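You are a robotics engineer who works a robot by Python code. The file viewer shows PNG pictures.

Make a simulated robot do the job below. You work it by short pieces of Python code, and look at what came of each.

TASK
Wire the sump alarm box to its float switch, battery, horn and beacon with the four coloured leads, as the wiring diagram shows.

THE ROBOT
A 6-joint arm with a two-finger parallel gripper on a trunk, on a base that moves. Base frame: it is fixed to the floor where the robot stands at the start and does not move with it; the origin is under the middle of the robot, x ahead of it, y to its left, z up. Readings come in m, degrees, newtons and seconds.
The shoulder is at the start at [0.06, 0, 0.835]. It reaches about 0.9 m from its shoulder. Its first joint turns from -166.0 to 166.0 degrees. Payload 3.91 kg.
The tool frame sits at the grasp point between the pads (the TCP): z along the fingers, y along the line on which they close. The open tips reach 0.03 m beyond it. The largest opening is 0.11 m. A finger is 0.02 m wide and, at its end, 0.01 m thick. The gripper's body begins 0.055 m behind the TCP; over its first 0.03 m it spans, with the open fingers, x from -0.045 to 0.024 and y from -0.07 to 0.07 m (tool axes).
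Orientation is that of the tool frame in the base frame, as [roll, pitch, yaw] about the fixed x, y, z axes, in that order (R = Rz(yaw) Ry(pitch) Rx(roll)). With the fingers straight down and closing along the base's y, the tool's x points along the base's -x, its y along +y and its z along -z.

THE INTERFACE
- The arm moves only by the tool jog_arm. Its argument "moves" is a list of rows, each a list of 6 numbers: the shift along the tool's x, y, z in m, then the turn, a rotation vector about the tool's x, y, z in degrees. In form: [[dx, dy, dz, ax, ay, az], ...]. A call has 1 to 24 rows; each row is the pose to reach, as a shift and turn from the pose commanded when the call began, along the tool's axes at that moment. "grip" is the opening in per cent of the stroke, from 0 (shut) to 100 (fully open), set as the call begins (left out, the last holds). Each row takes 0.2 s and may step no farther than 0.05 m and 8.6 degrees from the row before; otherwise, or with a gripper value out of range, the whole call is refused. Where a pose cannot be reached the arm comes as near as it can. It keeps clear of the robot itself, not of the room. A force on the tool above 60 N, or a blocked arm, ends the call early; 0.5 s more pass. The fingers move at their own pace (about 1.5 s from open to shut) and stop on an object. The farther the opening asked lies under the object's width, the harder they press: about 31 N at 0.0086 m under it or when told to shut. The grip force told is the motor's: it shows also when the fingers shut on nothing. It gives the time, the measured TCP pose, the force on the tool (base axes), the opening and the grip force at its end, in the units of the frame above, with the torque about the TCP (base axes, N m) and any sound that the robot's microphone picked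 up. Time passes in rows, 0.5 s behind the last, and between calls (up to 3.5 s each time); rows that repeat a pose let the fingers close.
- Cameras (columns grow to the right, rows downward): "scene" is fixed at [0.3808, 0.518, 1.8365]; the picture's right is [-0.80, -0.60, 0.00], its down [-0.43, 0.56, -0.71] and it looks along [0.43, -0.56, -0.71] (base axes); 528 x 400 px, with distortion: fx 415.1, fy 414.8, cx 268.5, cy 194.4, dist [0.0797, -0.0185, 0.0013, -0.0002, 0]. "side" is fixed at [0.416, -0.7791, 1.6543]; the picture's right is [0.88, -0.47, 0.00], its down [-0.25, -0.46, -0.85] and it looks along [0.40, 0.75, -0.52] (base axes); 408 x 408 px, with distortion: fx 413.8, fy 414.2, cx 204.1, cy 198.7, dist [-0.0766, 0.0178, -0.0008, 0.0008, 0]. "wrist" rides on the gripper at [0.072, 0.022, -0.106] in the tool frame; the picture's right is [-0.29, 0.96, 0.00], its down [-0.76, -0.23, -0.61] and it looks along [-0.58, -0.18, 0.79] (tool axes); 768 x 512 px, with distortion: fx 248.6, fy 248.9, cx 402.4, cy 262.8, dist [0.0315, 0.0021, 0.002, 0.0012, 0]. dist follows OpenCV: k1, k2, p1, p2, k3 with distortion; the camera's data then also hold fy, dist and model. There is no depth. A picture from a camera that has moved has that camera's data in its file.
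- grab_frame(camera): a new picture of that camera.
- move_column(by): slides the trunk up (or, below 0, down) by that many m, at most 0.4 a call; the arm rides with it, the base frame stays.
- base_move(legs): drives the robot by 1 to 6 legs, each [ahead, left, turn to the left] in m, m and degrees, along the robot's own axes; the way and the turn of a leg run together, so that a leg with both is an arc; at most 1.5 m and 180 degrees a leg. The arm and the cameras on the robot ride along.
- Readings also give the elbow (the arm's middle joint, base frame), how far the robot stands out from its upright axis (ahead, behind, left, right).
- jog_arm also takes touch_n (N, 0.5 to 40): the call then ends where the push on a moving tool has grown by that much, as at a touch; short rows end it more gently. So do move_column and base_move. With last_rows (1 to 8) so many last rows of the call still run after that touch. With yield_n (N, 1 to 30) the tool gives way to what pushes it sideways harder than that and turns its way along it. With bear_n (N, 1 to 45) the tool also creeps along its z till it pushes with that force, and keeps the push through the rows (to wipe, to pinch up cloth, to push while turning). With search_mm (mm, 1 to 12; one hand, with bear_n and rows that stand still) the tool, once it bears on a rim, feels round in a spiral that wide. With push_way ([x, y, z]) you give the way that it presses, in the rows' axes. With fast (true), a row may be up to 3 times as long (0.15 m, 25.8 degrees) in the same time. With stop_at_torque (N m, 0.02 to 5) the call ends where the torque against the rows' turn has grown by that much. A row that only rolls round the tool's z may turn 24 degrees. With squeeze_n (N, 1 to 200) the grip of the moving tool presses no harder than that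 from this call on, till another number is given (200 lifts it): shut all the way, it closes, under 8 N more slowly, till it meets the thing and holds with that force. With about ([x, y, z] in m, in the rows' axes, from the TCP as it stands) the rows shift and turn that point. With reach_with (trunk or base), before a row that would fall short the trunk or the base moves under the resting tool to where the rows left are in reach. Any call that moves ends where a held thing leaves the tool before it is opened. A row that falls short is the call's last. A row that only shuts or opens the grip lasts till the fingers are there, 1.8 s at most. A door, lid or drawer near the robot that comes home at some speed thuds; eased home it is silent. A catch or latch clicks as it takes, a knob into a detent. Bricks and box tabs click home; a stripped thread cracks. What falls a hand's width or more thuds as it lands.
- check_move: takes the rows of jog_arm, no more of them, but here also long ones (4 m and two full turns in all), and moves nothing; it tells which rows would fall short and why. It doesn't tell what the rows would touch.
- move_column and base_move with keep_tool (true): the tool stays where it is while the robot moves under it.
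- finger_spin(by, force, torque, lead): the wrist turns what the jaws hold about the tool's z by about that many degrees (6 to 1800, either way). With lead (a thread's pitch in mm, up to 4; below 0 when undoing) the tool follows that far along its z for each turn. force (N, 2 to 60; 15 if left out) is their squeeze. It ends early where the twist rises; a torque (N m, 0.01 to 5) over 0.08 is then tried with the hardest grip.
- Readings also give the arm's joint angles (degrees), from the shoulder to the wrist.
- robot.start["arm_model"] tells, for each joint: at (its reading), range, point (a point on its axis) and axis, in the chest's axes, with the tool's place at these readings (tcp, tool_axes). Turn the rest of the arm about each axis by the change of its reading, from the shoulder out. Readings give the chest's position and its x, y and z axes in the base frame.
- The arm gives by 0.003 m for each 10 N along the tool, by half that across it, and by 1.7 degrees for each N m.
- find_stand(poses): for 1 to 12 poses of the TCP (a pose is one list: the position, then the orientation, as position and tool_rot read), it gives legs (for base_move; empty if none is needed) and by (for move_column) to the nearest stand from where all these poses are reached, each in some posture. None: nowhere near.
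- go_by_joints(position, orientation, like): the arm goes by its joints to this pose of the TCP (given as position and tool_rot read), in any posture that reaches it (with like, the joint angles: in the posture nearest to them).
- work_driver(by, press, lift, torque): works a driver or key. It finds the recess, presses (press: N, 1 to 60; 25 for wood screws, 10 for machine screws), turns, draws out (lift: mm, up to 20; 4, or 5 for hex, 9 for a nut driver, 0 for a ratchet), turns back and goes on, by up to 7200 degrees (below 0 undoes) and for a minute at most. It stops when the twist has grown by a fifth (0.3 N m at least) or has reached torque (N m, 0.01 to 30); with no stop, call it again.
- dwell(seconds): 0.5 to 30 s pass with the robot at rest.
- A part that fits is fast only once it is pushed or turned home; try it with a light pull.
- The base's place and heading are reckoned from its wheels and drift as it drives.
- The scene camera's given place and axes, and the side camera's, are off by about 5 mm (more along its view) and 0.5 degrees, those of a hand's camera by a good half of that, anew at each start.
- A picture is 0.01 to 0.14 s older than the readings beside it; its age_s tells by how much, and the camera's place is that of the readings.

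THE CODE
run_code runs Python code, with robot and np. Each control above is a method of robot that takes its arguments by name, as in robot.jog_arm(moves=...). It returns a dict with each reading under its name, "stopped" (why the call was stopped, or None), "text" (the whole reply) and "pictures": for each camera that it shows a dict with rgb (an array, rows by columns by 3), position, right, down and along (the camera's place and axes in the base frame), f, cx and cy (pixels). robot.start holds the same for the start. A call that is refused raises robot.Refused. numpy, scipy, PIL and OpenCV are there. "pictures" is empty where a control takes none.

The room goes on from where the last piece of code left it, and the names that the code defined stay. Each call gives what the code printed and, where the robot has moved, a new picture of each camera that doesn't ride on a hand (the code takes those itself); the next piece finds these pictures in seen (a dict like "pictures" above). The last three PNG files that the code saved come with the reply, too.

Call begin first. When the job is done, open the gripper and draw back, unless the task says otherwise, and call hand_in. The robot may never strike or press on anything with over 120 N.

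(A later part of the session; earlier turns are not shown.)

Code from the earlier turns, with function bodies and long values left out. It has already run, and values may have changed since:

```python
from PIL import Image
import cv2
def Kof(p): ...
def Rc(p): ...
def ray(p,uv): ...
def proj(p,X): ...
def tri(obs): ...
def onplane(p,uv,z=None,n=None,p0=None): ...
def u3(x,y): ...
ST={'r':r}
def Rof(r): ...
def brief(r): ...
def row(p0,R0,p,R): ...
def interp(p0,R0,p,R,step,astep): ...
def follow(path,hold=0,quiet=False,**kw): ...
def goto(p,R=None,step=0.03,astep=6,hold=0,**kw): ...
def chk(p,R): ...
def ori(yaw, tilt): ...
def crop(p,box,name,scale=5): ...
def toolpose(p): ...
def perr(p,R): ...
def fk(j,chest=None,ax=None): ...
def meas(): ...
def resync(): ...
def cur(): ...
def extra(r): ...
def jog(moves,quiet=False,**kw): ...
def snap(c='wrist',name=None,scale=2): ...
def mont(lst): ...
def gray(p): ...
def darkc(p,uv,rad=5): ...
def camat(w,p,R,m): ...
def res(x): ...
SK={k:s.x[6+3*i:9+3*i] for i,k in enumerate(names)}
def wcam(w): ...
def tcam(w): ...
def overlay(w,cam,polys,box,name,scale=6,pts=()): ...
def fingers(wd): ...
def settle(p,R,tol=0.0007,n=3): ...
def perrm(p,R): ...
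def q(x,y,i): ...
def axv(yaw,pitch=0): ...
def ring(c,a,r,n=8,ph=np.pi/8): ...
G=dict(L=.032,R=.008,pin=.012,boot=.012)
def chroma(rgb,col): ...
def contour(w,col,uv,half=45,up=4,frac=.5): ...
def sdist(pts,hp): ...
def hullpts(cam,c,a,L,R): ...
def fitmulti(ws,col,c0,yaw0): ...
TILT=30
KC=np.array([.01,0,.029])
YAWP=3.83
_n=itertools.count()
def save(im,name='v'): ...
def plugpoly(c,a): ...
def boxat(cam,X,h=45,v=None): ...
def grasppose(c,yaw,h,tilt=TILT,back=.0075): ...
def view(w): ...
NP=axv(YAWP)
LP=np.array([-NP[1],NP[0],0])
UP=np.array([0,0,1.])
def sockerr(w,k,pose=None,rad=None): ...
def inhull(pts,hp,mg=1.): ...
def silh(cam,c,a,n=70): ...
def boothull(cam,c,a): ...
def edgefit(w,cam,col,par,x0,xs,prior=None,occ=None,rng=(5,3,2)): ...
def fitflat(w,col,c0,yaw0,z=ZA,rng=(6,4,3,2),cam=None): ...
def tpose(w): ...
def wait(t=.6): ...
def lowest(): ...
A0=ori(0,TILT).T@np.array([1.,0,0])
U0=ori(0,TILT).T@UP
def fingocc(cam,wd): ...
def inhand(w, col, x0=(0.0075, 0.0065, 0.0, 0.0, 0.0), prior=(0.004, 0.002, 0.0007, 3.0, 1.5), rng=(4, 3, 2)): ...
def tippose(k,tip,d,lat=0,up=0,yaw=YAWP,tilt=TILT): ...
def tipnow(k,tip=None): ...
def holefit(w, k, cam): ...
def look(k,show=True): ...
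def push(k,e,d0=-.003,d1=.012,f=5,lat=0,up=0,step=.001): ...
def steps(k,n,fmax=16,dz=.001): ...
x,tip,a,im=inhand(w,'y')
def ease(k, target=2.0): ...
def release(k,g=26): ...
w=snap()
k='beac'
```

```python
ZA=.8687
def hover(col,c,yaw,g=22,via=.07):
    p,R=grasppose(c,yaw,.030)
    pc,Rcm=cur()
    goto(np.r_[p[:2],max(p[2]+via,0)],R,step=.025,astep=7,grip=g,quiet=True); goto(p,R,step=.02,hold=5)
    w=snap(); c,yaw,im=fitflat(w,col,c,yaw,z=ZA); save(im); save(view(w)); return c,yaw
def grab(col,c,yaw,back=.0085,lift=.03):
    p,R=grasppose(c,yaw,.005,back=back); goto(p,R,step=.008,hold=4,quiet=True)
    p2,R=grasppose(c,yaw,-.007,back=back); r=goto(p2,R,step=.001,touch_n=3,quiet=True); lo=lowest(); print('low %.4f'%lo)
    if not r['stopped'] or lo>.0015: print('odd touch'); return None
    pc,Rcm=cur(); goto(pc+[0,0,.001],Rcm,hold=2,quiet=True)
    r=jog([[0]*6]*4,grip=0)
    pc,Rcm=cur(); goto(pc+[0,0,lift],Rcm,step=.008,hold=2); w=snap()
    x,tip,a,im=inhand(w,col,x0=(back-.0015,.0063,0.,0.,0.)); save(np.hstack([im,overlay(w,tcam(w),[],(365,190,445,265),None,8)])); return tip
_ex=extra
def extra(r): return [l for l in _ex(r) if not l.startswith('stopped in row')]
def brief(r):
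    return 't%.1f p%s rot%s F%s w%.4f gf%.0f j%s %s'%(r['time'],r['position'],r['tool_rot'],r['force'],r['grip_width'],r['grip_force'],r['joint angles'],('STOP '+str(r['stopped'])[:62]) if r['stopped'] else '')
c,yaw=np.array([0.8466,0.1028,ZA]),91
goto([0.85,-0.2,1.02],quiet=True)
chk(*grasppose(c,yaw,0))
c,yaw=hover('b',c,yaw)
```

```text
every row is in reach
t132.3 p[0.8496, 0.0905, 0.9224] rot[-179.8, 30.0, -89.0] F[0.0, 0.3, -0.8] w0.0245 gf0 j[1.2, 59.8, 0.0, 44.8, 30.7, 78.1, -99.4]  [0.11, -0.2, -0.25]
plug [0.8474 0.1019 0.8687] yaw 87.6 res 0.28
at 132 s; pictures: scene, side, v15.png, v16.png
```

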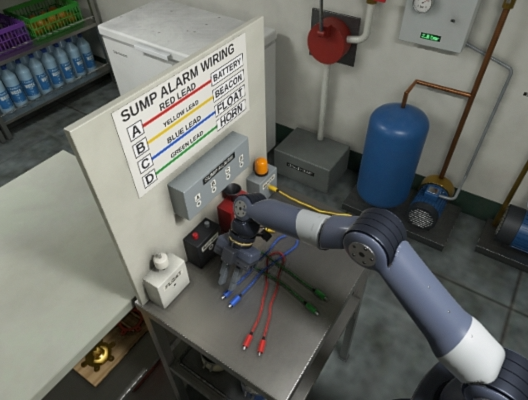

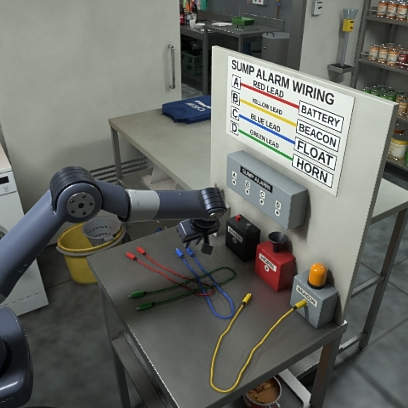

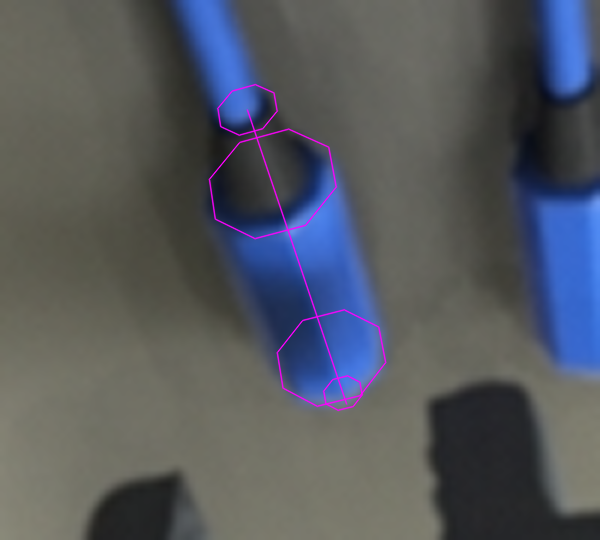

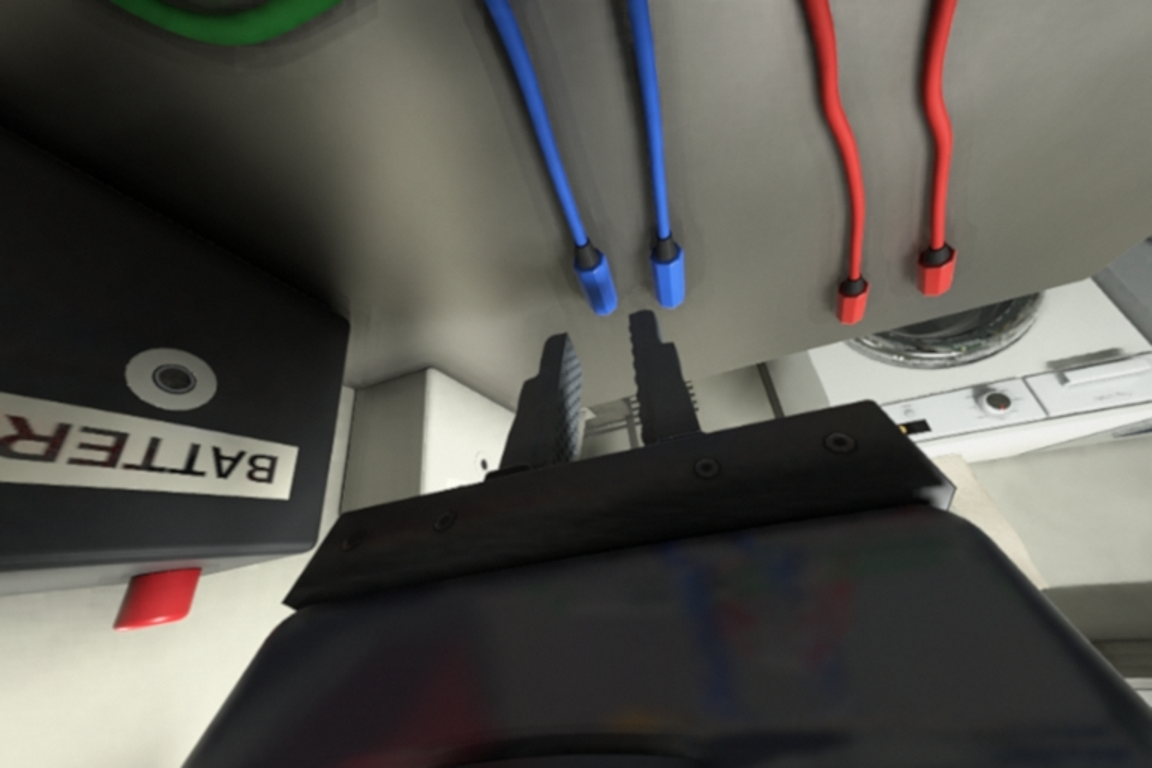

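```python
tip=grab('b',c,88.3)
print(tip)
```

```text
t136.6 p[0.8502, 0.0872, 0.8905] rot[180.0, 29.9, -91.7] F[-0.3, 0.3, 0.5] w0.0245 gf0 j[1.4, 61.4, 0.0, 47.4, 31.3, 73.6, -99.5] STOP stopped in row 10: the force on the tool changed by as much as 
low -0.0017
t138.6 p[0.8482, 0.0878, 0.8912] rot[179.9, 29.9, -91.7] F[0.0, 1.0, 0.6] w0.0124 gf31 j[1.3, 61.3, 0.0, 47.5, 31.3, 73.6, -99.4]  [-0.09, 0.04, 0.09]
t139.9 p[0.8488, 0.0883, 0.9223] rot[179.9, 29.9, -91.7] F[-0.3, 0.1, -0.2] w0.0124 gf31 j[1.3, 59.0, 0.0, 46.3, 30.8, 76.6, -97.5]  [-0.4, 0.02, -0.04]
inhand along 9.5 up 7.1 side -0.2 pitch -1.2 yaw 0.4 res 0.21 tip rel [34.5  6.5 -0. ]
[-0.0231 -0.      0.0406]
at 140 s; pictures: scene, side, v17.png
```

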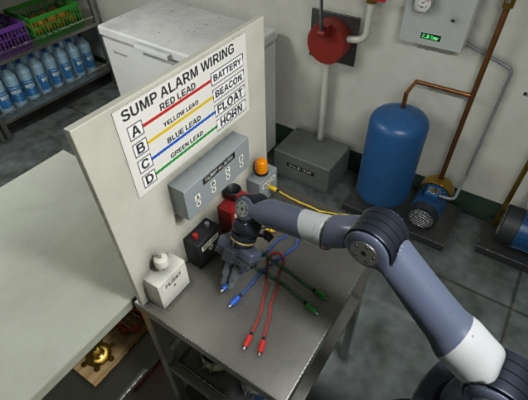

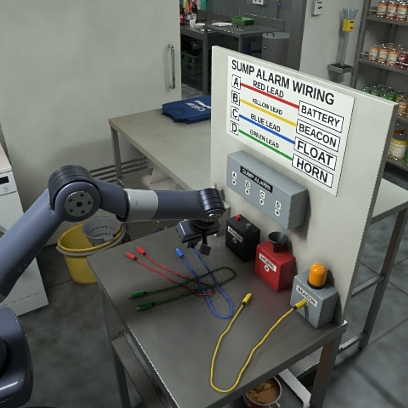

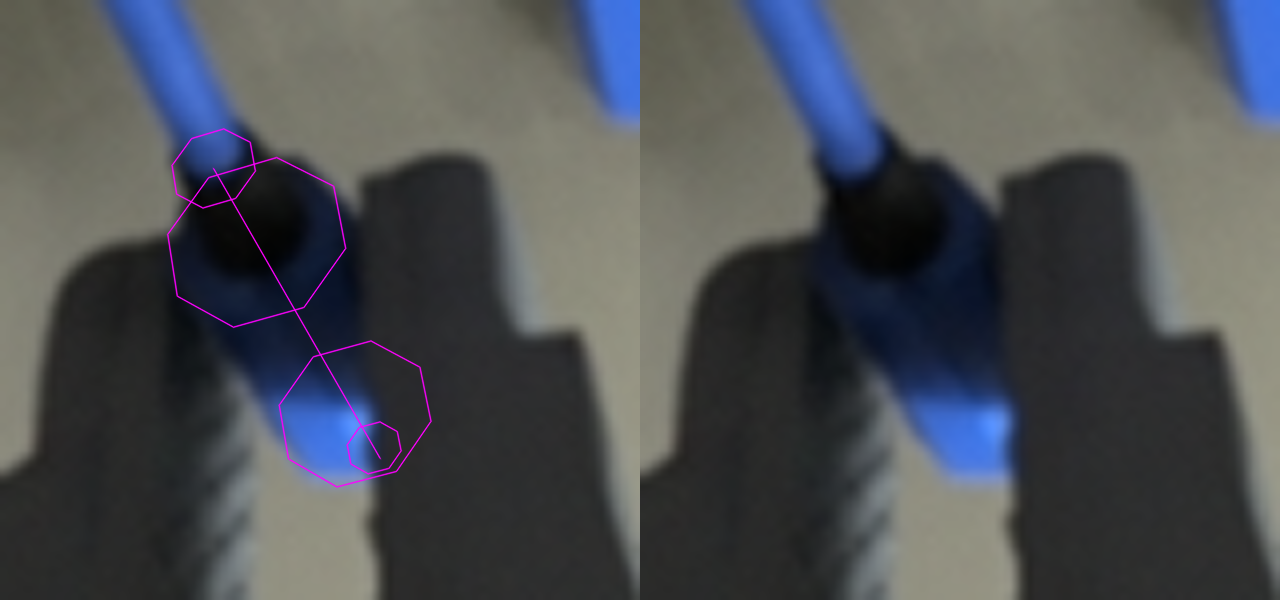

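```python
TIP=KC+A0*.0348+U0*.0063
def carry(k,tip_way,yaws,step=.012,astep=4):
    # way points for the pin's tip, with the yaw at each
    pc,Rcm=cur(); t0=pc+Rcm@TIP; path=[]
    for t,yw in zip(tip_way,yaws):
        R=ori(yw,TILT); path+=[(q_-R_@TIP,R_) for q_,R_ in interp(t0,Rcm,np.array(t,float),R,step,astep)]; t0,Rcm=np.array(t,float),R
    return follow(path,hold=1)
k='float'
carry(k,[[0.89,0.165,0.925],SK[k]-NP*.03+LP*.005],[45,YAWP])
e=look(k); w=snap(); x,tip,a,im=inhand(w,'b',x0=(.0095,.0063,0,0,0)); save(im); save(view(w))
```

```text
t145.0 p[0.8822, 0.1877, 0.9359] rot[-179.9, 30.1, -176.3] F[0.8, -0.5, -1.1] w0.0124 gf31 j[-18.3, 51.9, 0.0, 57.3, -11.0, 41.9, 21.0]  
offset by command: lat 0.7 up -0.5; by readings: lat 0.5 up -0.2 along by readings [-11.1   9.6  -4.2]
inhand along 9.4 up 6.3 side -0.0 pitch 0.1 yaw 0.5 res 0.07 tip rel [34.4  6.3  0.2]
at 147 s; pictures: scene, side, v18.png, v19.png, v20.png
```

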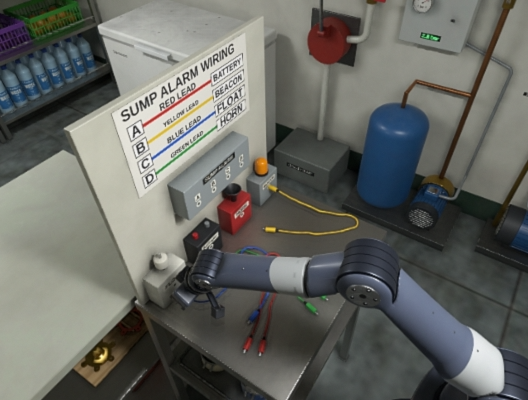

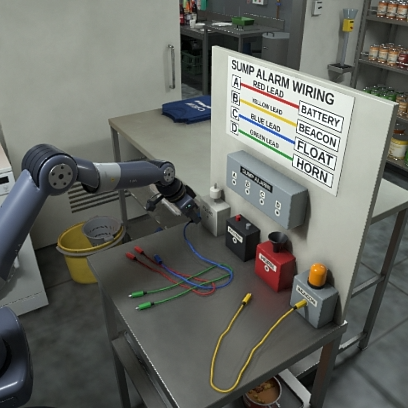

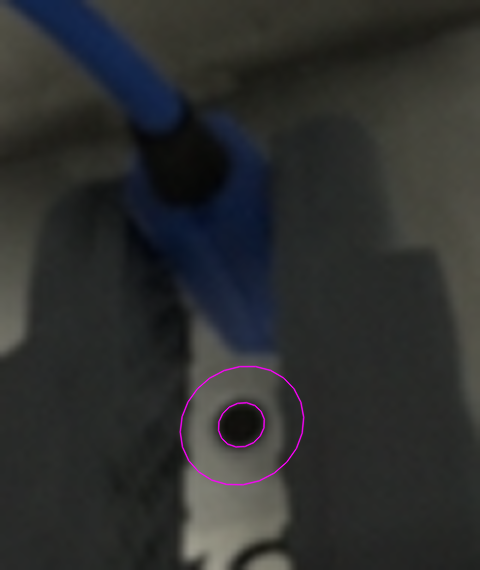

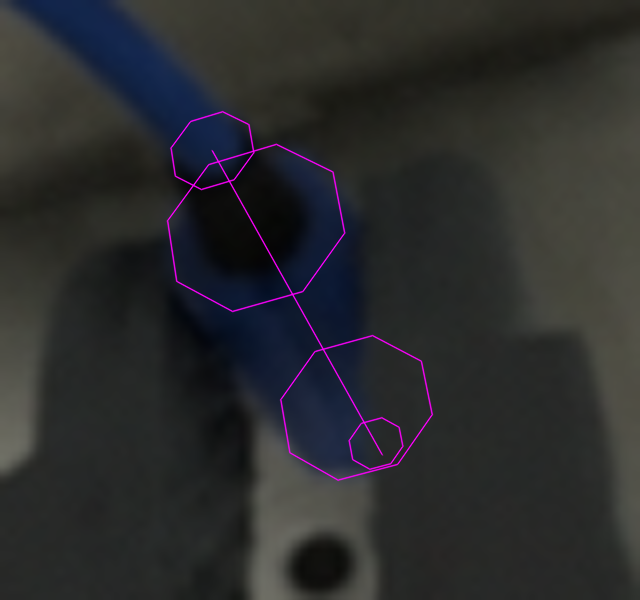

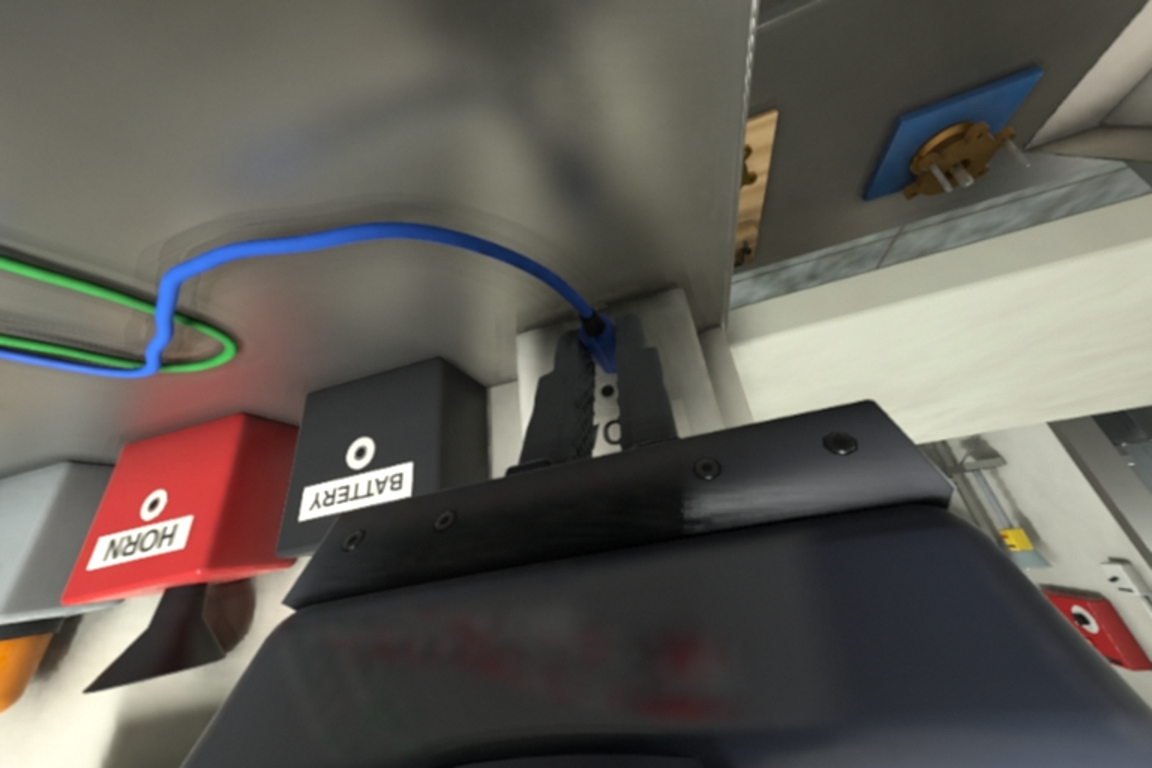

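```python
def seat(k,e,fmax=17,n=22):
    push(k,e,f=5)
    snapd=False
    for i in range(n):
        pc,Rcm=cur(); r=jog([row(pc,Rcm,pc+NP*.001,Rcm)]*3,quiet=True); F=np.array(r['mean force'])
        snapd|='snap' in r['text']
        print(i,tipnow(k),'F %.1f %.1f %.1f'%(F@NP,F@LP,F@UP))
        if abs(F@NP)>fmax or np.hypot(F@LP,F@UP)>9: break
    print('snap',snapd); return snapd
ok=seat(k,e)
```

```text
before [-3.1  0.6 -0. ] [0.16, 0.17, -0.09]
t151.5 p[0.9179, 0.1857, 0.9341] rot[-179.6, 30.0, -176.5] F[-0.6, -2.2, 1.4] w0.0124 gf31 j[-17.2, 57.4, 0.0, 46.9, -9.6, 46.8, 18.5] STOP stopped in row 11: the force on the tool changed by as much as 
after [ 4.3  0.2 -0.3]
rest [ 5.2  0.1 -0.8] [-0.07, -2.06, 0.09] [-0.1, -0.03, -0.06] []
0 [ 5.7  1.2 -0.4] F -2.7 -2.5 1.4
1 [ 5.6  0.  -0.9] F -4.5 -3.3 0.8
2 [5.5 0.3 0.4] F -5.3 -3.2 -0.0
3 [ 5.8 -0.5  0.5] F -5.9 -3.6 -0.4
4 [ 6.1  0.3 -0.3] F -8.2 -4.2 -0.9
5 [ 6.5  0.3 -0.4] F -9.3 -4.0 -0.8
6 [ 5.8 -0.2 -0.1] F -11.1 -3.3 0.7
7 [6.2 0.9 0.4] F -11.5 -2.8 -1.1
8 [ 9.2  0.5 -0.2] F -8.4 -1.8 -0.5
t159.0 p[0.9234, 0.185, 0.9352] rot[-180.0, 29.4, -176.5] F[-9.0, -2.3, -1.1] w0.0124 gf31 j[-16.9, 58.8, 0.0, 44.1, -8.6, 48.6, 17.4]  [-8.67, -3.02, -0.3] heard: snap
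9 [ 9.9 -0.1 -0.1] F -8.9 -2.4 -0.3
10 [11.6  0.3  0.2] F -9.2 -2.9 -1.0
11 [11.7  0.1 -0.4] F -13.3 -2.8 -0.2
12 [11.7  0.1 -0.4] F -15.1 -4.7 -0.4
13 [11.7  0.1 -0.4] F -17.5 -4.2 1.8
snap True
at 162 s; pictures: scene, side
```

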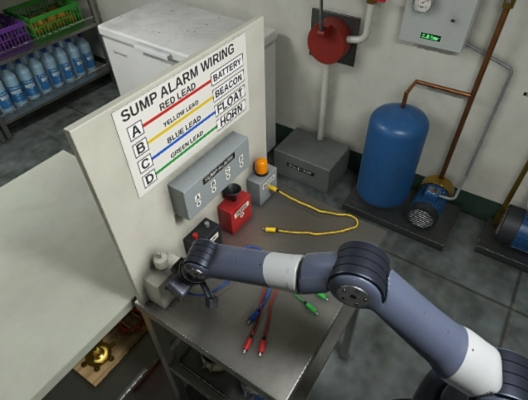

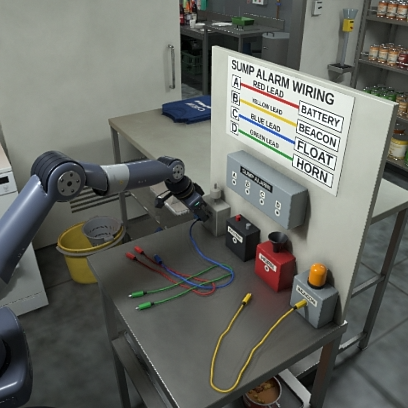

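```python
ease(k); release(k)
w=snap(); save(overlay(w,wcam(w),plugpoly(SK[k]-NP*G['L']/2,NP),boxat(wcam(w),SK[k],60,60),None,5))
def topview(w,x0=.53,x1=1.0,y0=-.36,y1=.28,z=.866,s=2000):
    cm=wcam(w) if 'tp' in w else w
    X,Y=np.meshgrid(np.arange(x1,x0,-1/s),np.arange(y1,y0,-1/s),indexing='ij')
    Pw=np.c_[X.ravel(),Y.ravel(),np.full(X.size,z)]; Yc=(Pw-cm['position'])@Rc(cm)
    n=Yc[:,:2]/np.maximum(Yc[:,2:],1e-3);r2=(n**2).sum(1);k1,k2,p1,p2,_=cm['dist']
    f=1+k1*r2+k2*r2*r2;u=n[:,0]*f+2*p1*n[:,0]*n[:,1]+p2*(r2+2*n[:,0]**2);v=n[:,1]*f+p1*(r2+2*n[:,1]**2)+2*p2*n[:,0]*n[:,1]
    im=cv2.remap(w['rgb'],(u*cm['f']+cm['cx']).reshape(X.shape).astype(np.float32),(v*cm['fy']+cm['cy']).reshape(X.shape).astype(np.float32),cv2.INTER_CUBIC)
    for x in np.arange(np.ceil(x0*20)/20,x1,.05):
        i=int((x1-x)*s);cv2.putText(im,'%.2f'%x,(2,i+4),0,.45,(255,255,255),1)
        for y in np.arange(np.ceil(y0*20)/20,y1,.05): cv2.drawMarker(im,(int((y1-y)*s),i),(255,255,255),0,7,1)
    for y in np.arange(np.ceil(y0*20)/20,y1,.05): cv2.putText(im,'%.2f'%y,(int((y1-y)*s)-18,im.shape[0]-4),0,.45,(255,255,255),1)
    return im
goto([0.84,0.1,1.05],ori(0,10),grip=100,quiet=True)
goto([0.80,0.0,1.05],ori(0,-10),hold=4); w=snap(); save(topview(w)); save(view(w))
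```

```text
ease [11.7  0.4 -0.2] F along -8.5 lat -2.6 up -0.7
 ease [11.8  0.2  0.6] F along 1.9 lat -2.5 up -1.4
t165.3 p[0.9253, 0.1861, 0.9359] rot[-179.8, 29.9, -176.3] F[0.4, -0.4, 0.4] w0.0287 gf0 j[-17.0, 58.7, 0.0, 44.5, -9.2, 47.9, 17.8]  [0.08, -0.38, -0.06]
t167.6 p[0.8875, 0.1847, 0.9853] rot[-179.8, 29.9, -176.3] F[-0.5, -0.5, 0.6] w0.0287 gf0 j[-17.9, 49.6, 0.0, 52.4, -9.5, 49.2, 18.7]  [0.02, 0.4, -0.05]
t170.6 p[0.802, -0.0017, 1.0499] rot[179.6, -10.1, -179.6] F[-0.1, 0.1, -0.1] w0.1097 gf0 j[0.2, 51.8, 0.0, 33.6, 0.3, 104.7, -0.6]  [-0.1, -0.16, 0.44]
at 171 s; pictures: scene, side, v21.png, v22.png, v23.png
```

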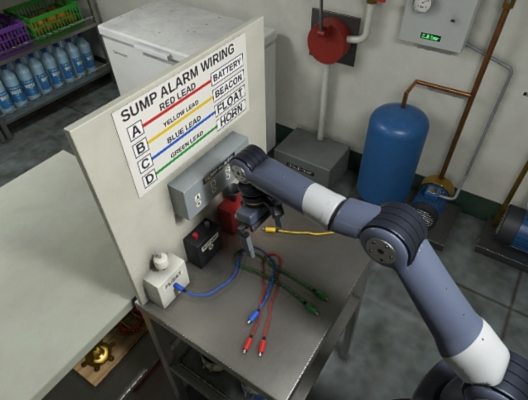

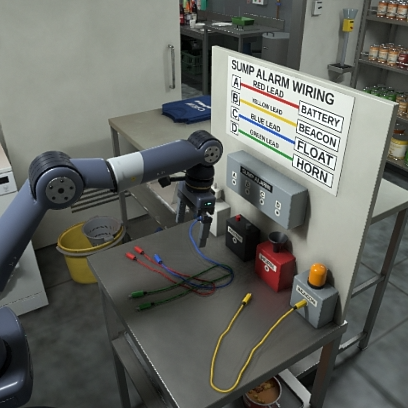

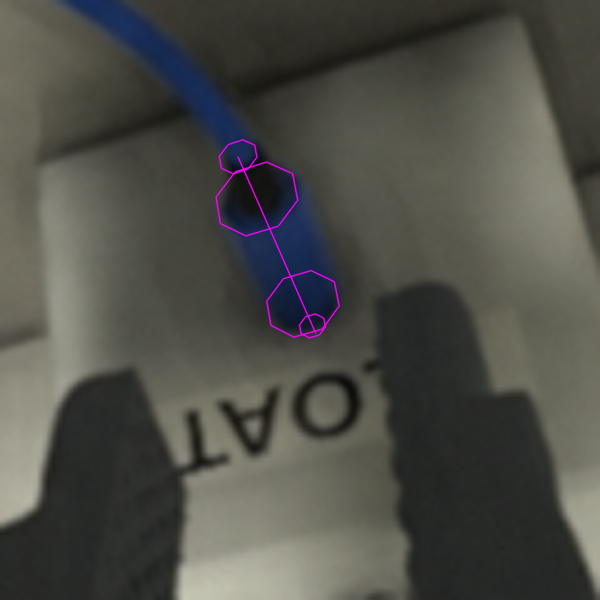

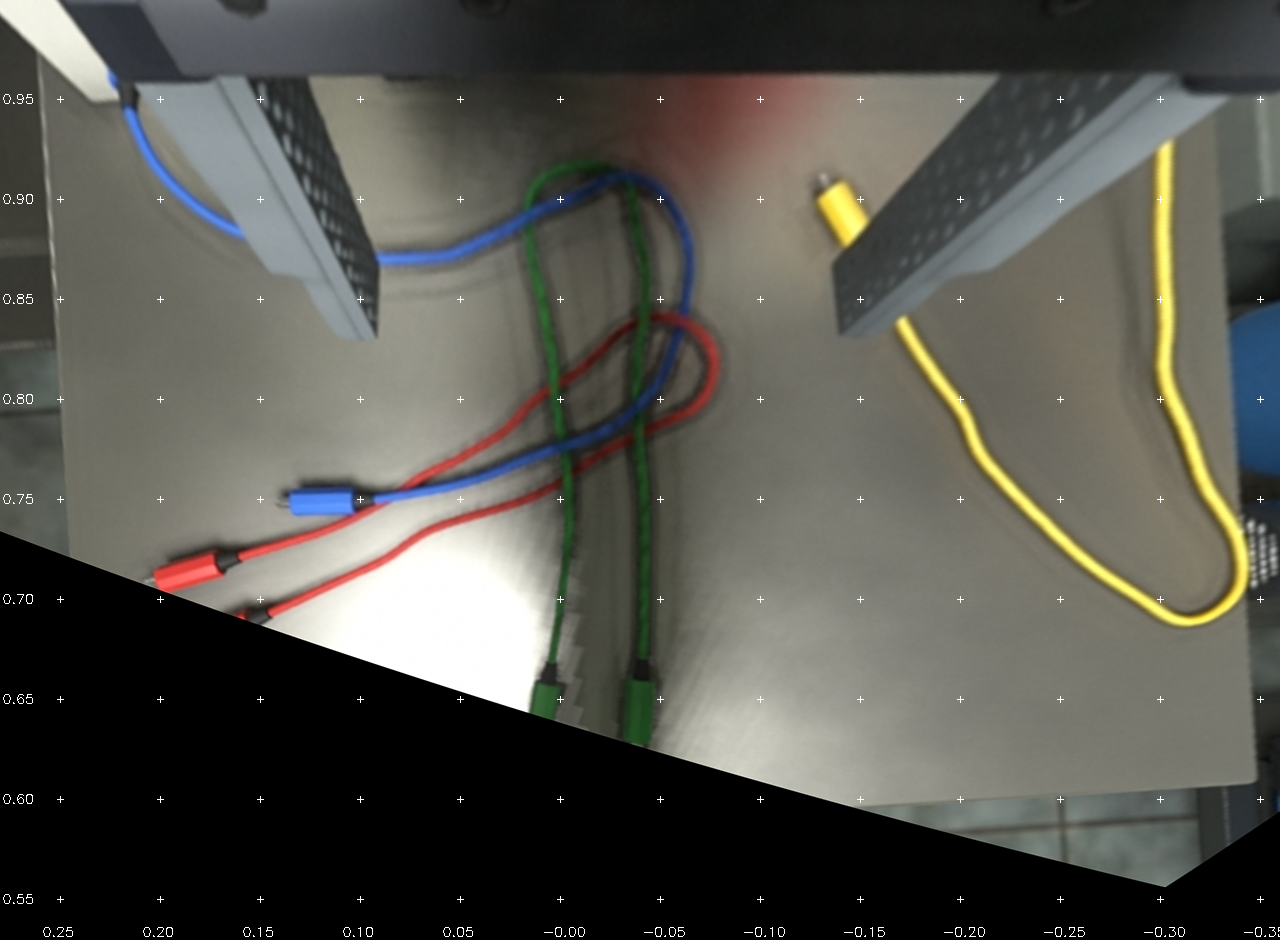

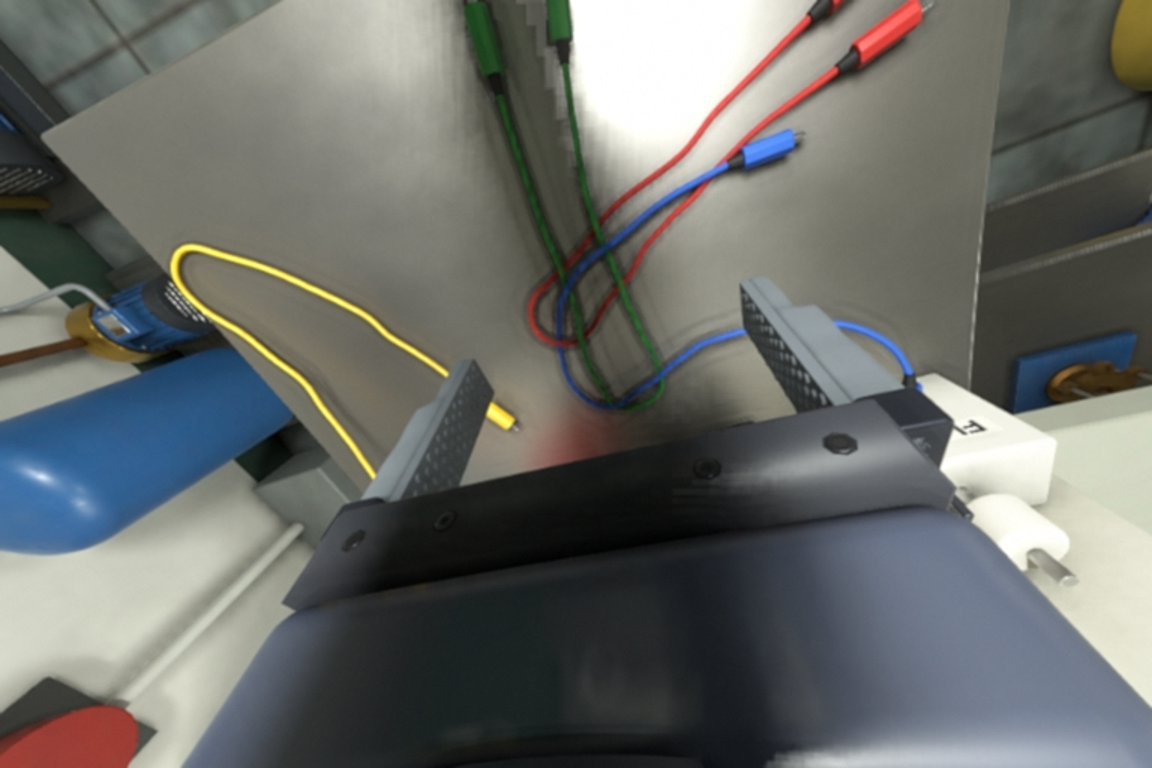

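```python
goto([0.68,-0.02,1.0],ori(0,0),hold=4); w=snap()
cg1,yg1,im1=fitflat(w,'g',np.array([.644,-.04,ZA]),180,z=ZA)
cg2,yg2,im2=fitflat(w,'g',np.array([.643,.007,ZA]),172,z=ZA)
save(np.hstack([im1,im2]))
def chkpath(poses):
    p0,R0=cur(); print(robot.check_move(moves=[[float(x) for x in row(p0,R0,np.array(p,float),R)] for p,R in poses])['text'])
for yw in (-178,-172,-165):
    chkpath([([0.67,-0.04,1.0],ori(-90,15)),grasppose(cg1,yw,.08),grasppose(cg1,yw,-.002)])
```

```text
t172.5 p[0.6812, -0.0222, 0.9975] rot[179.5, 0.1, -179.6] F[0.1, 0.1, 0.5] w0.1097 gf0 j[3.0, 27.6, 0.0, 81.6, 0.5, 70.8, -3.7]  [-0.31, -0.23, -0.22]
plug [ 0.6463 -0.0405  0.8687] yaw 176.4 res 0.24
plug [0.6445 0.0076 0.8687] yaw 169.1 res 0.25
would fall short: row 3 (row 3: joint 6 at its end (1 is at the shoulder); short by 0.072 m and 1.0 degrees; the last pose is in reach with the trunk moved by -0.15 m; with reach_with the robot looks for a place from which the rows are in reach)
every row is in reach
every row is in reach
at 173 s; pictures: scene, side, v24.png
```

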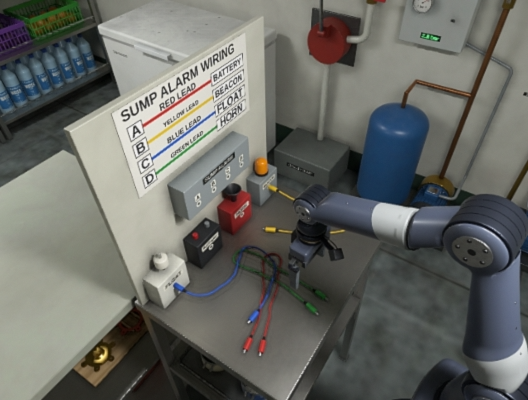

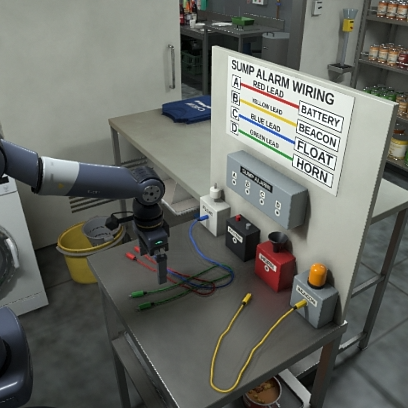

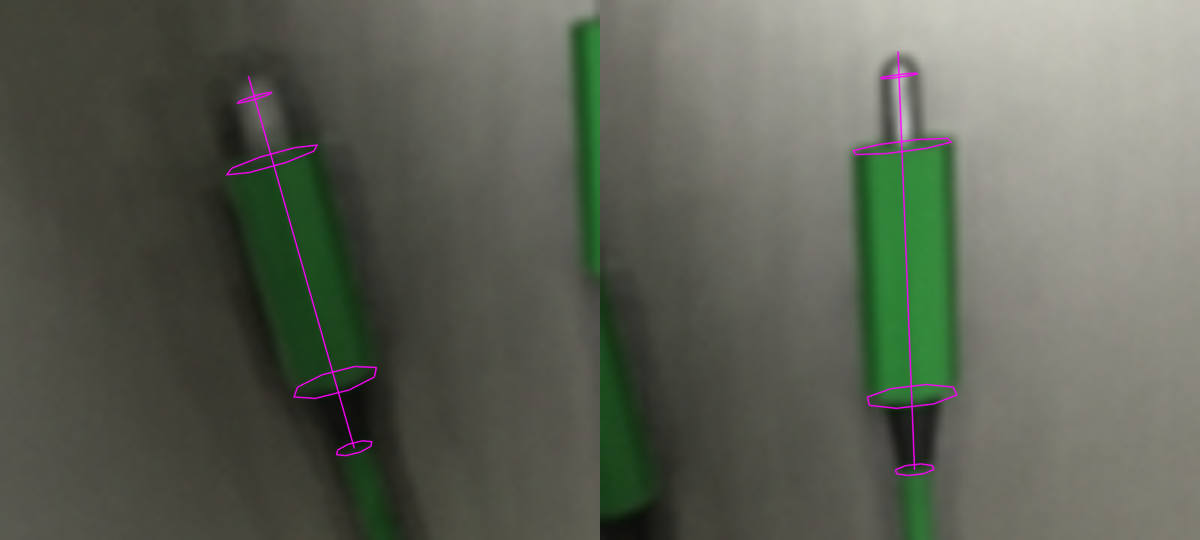

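```python
goto([0.67,-0.04,1.0],ori(-90,15),grip=27,quiet=True)
p,R=grasppose(cg1,-173,.07); goto(p,R,quiet=True)
p,R=grasppose(cg1,-173,.028); goto(p,R,step=.015,hold=5)
w=snap(); c,yaw,im=fitflat(w,'g',cg1,yg1,z=ZA); save(im)
print(c-cg1)
```

```text
t181.3 p[0.6608, -0.0402, 0.9186] rot[-179.3, 29.9, 7.9] F[0.2, -0.1, 0.4] w0.0298 gf0 j[3.0, 46.7, 0.0, 70.6, -4.7, 92.2, 170.3]  [-0.06, 0.18, -0.16]
plug [ 0.6473 -0.0397  0.8687] yaw 176.5 res 0.25
[0.001  0.0009 0.    ]
at 181 s; pictures: scene, side, v25.png
```

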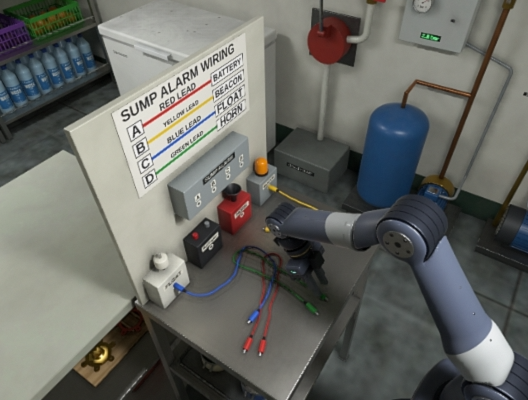

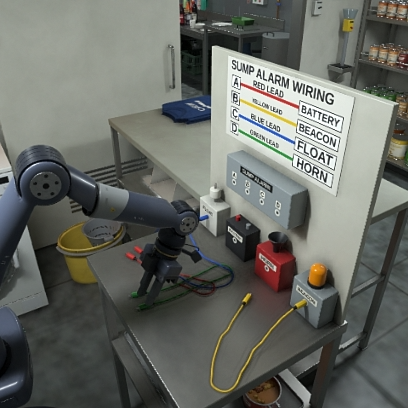

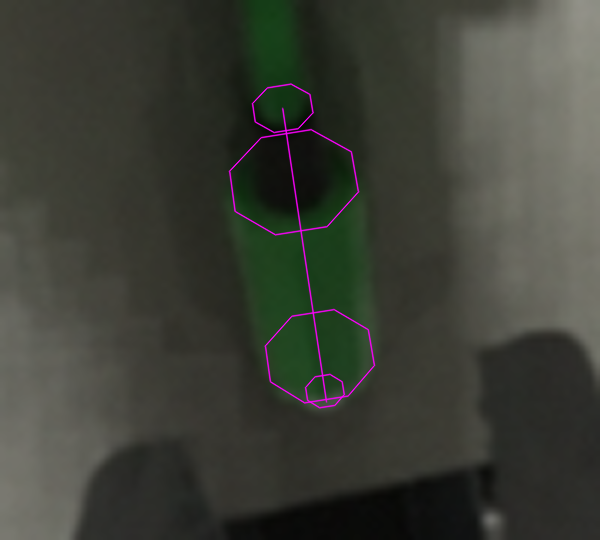

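```python
tip=grab('g',(c+cg1)/2,-171,lift=.012)
```

```text
t185.2 p[0.6626, -0.04, 0.8905] rot[-179.3, 30.0, 9.6] F[-0.3, 0.0, 0.3] w0.0298 gf0 j[2.6, 49.4, 0.0, 70.9, -5.5, 89.2, 169.5] STOP stopped in row 9: the force on the tool changed by as much as  
low -0.0007
t187.2 p[0.6623, -0.0388, 0.8925] rot[-179.4, 30.2, 9.6] F[0.2, 0.2, 1.2] w0.0126 gf31 j[2.6, 49.3, 0.0, 71.0, -5.5, 89.3, 169.5]  [0.11, 0.11, -0.14]
t188.1 p[0.6621, -0.04, 0.9041] rot[-179.4, 30.2, 9.6] F[-0.3, -1.6, 0.3] w0.0126 gf31 j[2.7, 48.2, 0.0, 70.6, -5.6, 90.7, 169.2]  [-0.16, 0.27, 0.01]
inhand along 9.8 up 6.1 side -0.1 pitch -0.3 yaw 1.9 res 0.14 tip rel [34.8  5.9  0.8]
at 188 s; pictures: scene, side, v26.png
```

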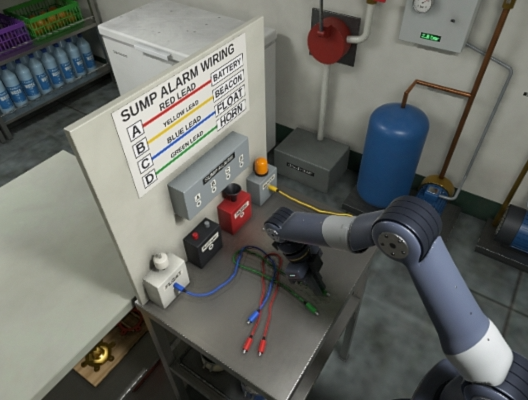

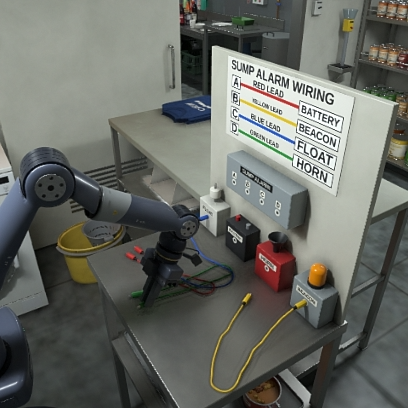

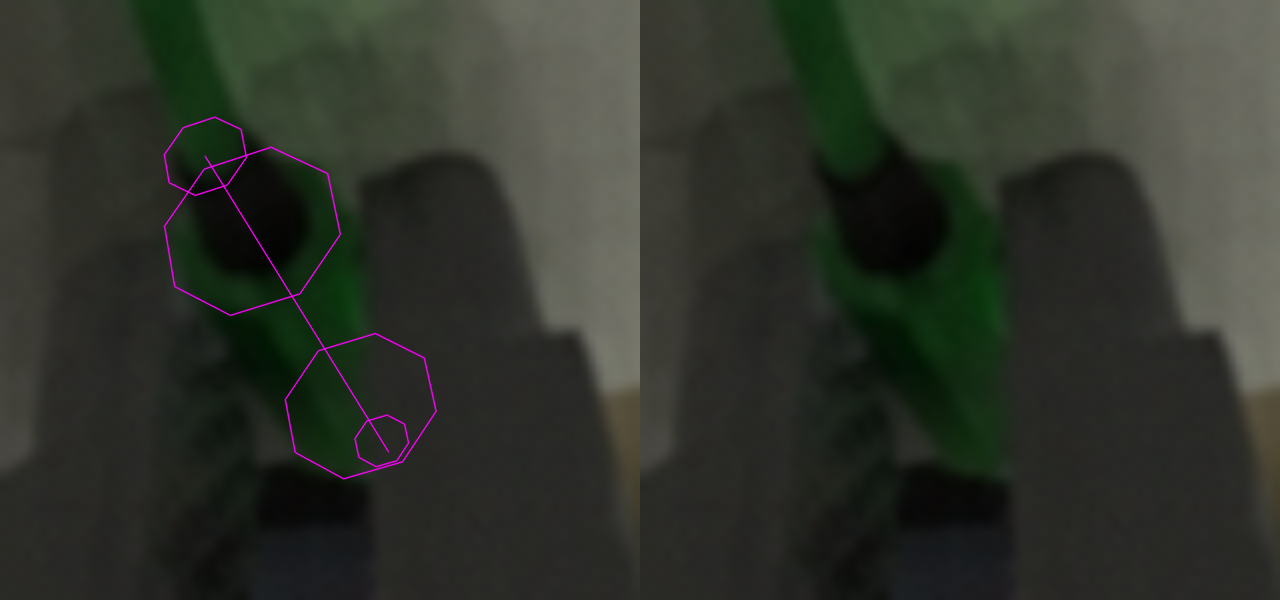

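```python
TIP=KC+A0*.0345+U0*.0064
carry('horn',[[0.625,-0.10,0.89],[0.67,-0.15,0.892],[0.74,-0.16,0.895]],[-130,-85,-45],astep=5)
def both():
    a=snap('scene');b=snap('side')
    ia=Image.fromarray(a['rgb']).crop((130,160,390,400)).resize((1040,960),Image.BICUBIC)
    ib=Image.fromarray(b['rgb']).crop((80,160,350,400)).resize((1080,960),Image.BICUBIC)
    save(np.hstack([np.array(ia),np.array(ib)]))
both(); save(view(snap()))
```

```text
t194.3 p[0.7109, -0.1299, 0.9196] rot[179.9, 30.1, 135.2] F[0.5, -0.3, 0.7] w0.0126 gf31 j[8.1, 32.0, 0.0, 96.8, -35.3, 31.0, 64.0]
at 194 s; pictures: scene, side, v28.png
```

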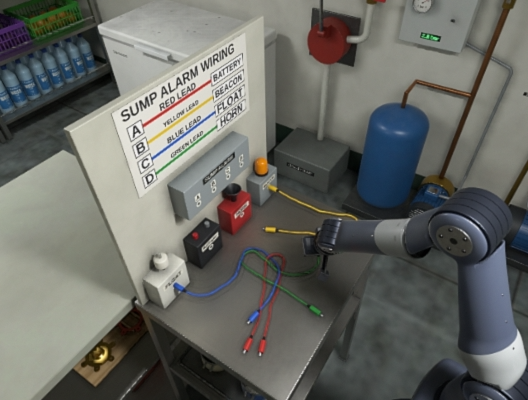

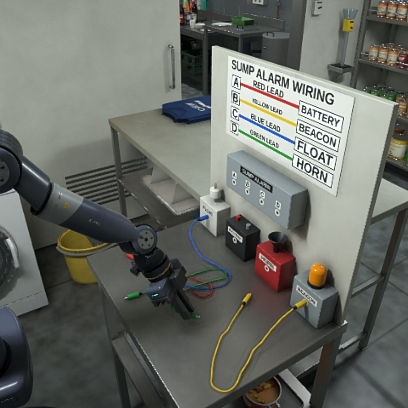

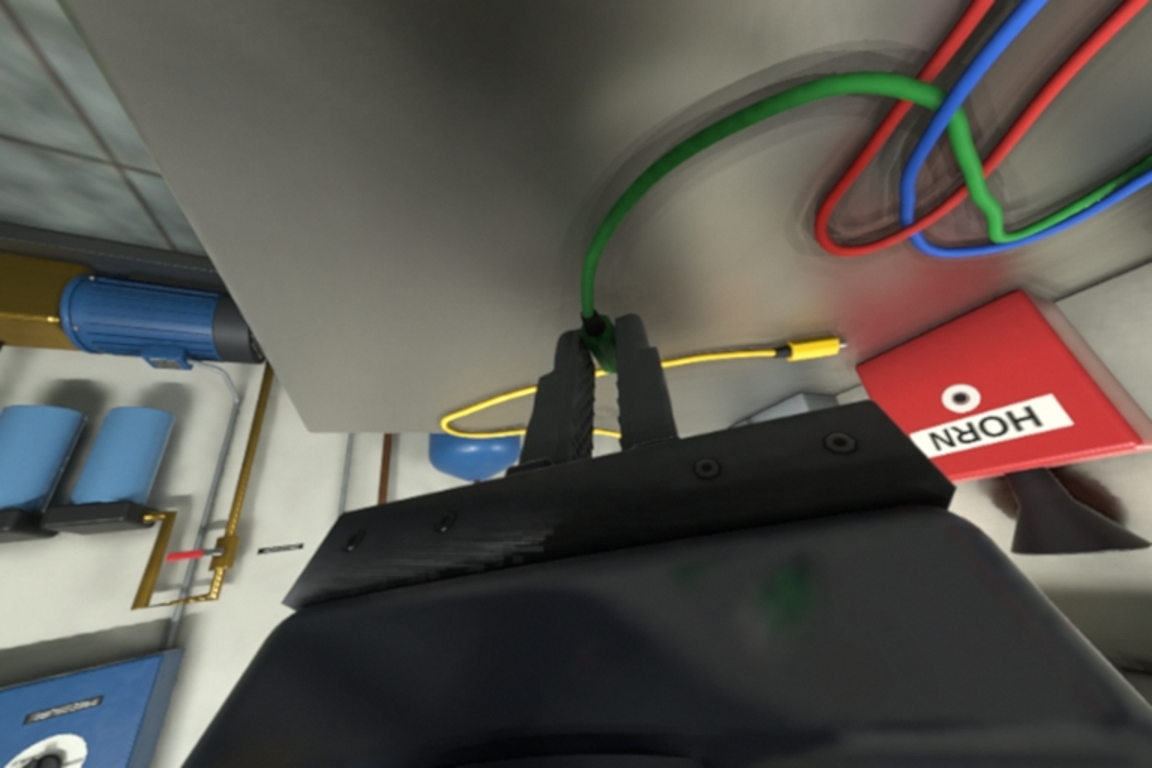

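```python
k='horn'
carry(k,[[0.81,-0.15,0.90],[0.88,-0.125,0.91],SK[k]-NP*.03+LP*.005],[-20,0,YAWP])
e=look(k); w=snap(); x,tip,a,im=inhand(w,'g',x0=(.0095,.0063,0,0,0)); save(im); save(view(w))
```

```text
t198.9 p[0.9017, -0.1076, 0.9381] rot[-179.7, 30.0, -176.2] F[-0.6, -0.5, 0.0] w0.0126 gf31 j[11.2, 52.2, 0.0, 56.7, 10.9, 42.2, -21.3]  
offset by command: lat -1.1 up -1.5; by readings: lat -0.4 up -1.1 along by readings [-10.7  10.3  -4.3]
inhand along 11.5 up 5.3 side -0.0 pitch -1.7 yaw 1.5 res 0.20 tip rel [36.4  4.5  0.6]
at 201 s; pictures: scene, side, v29.png, v30.png, v31.png
```

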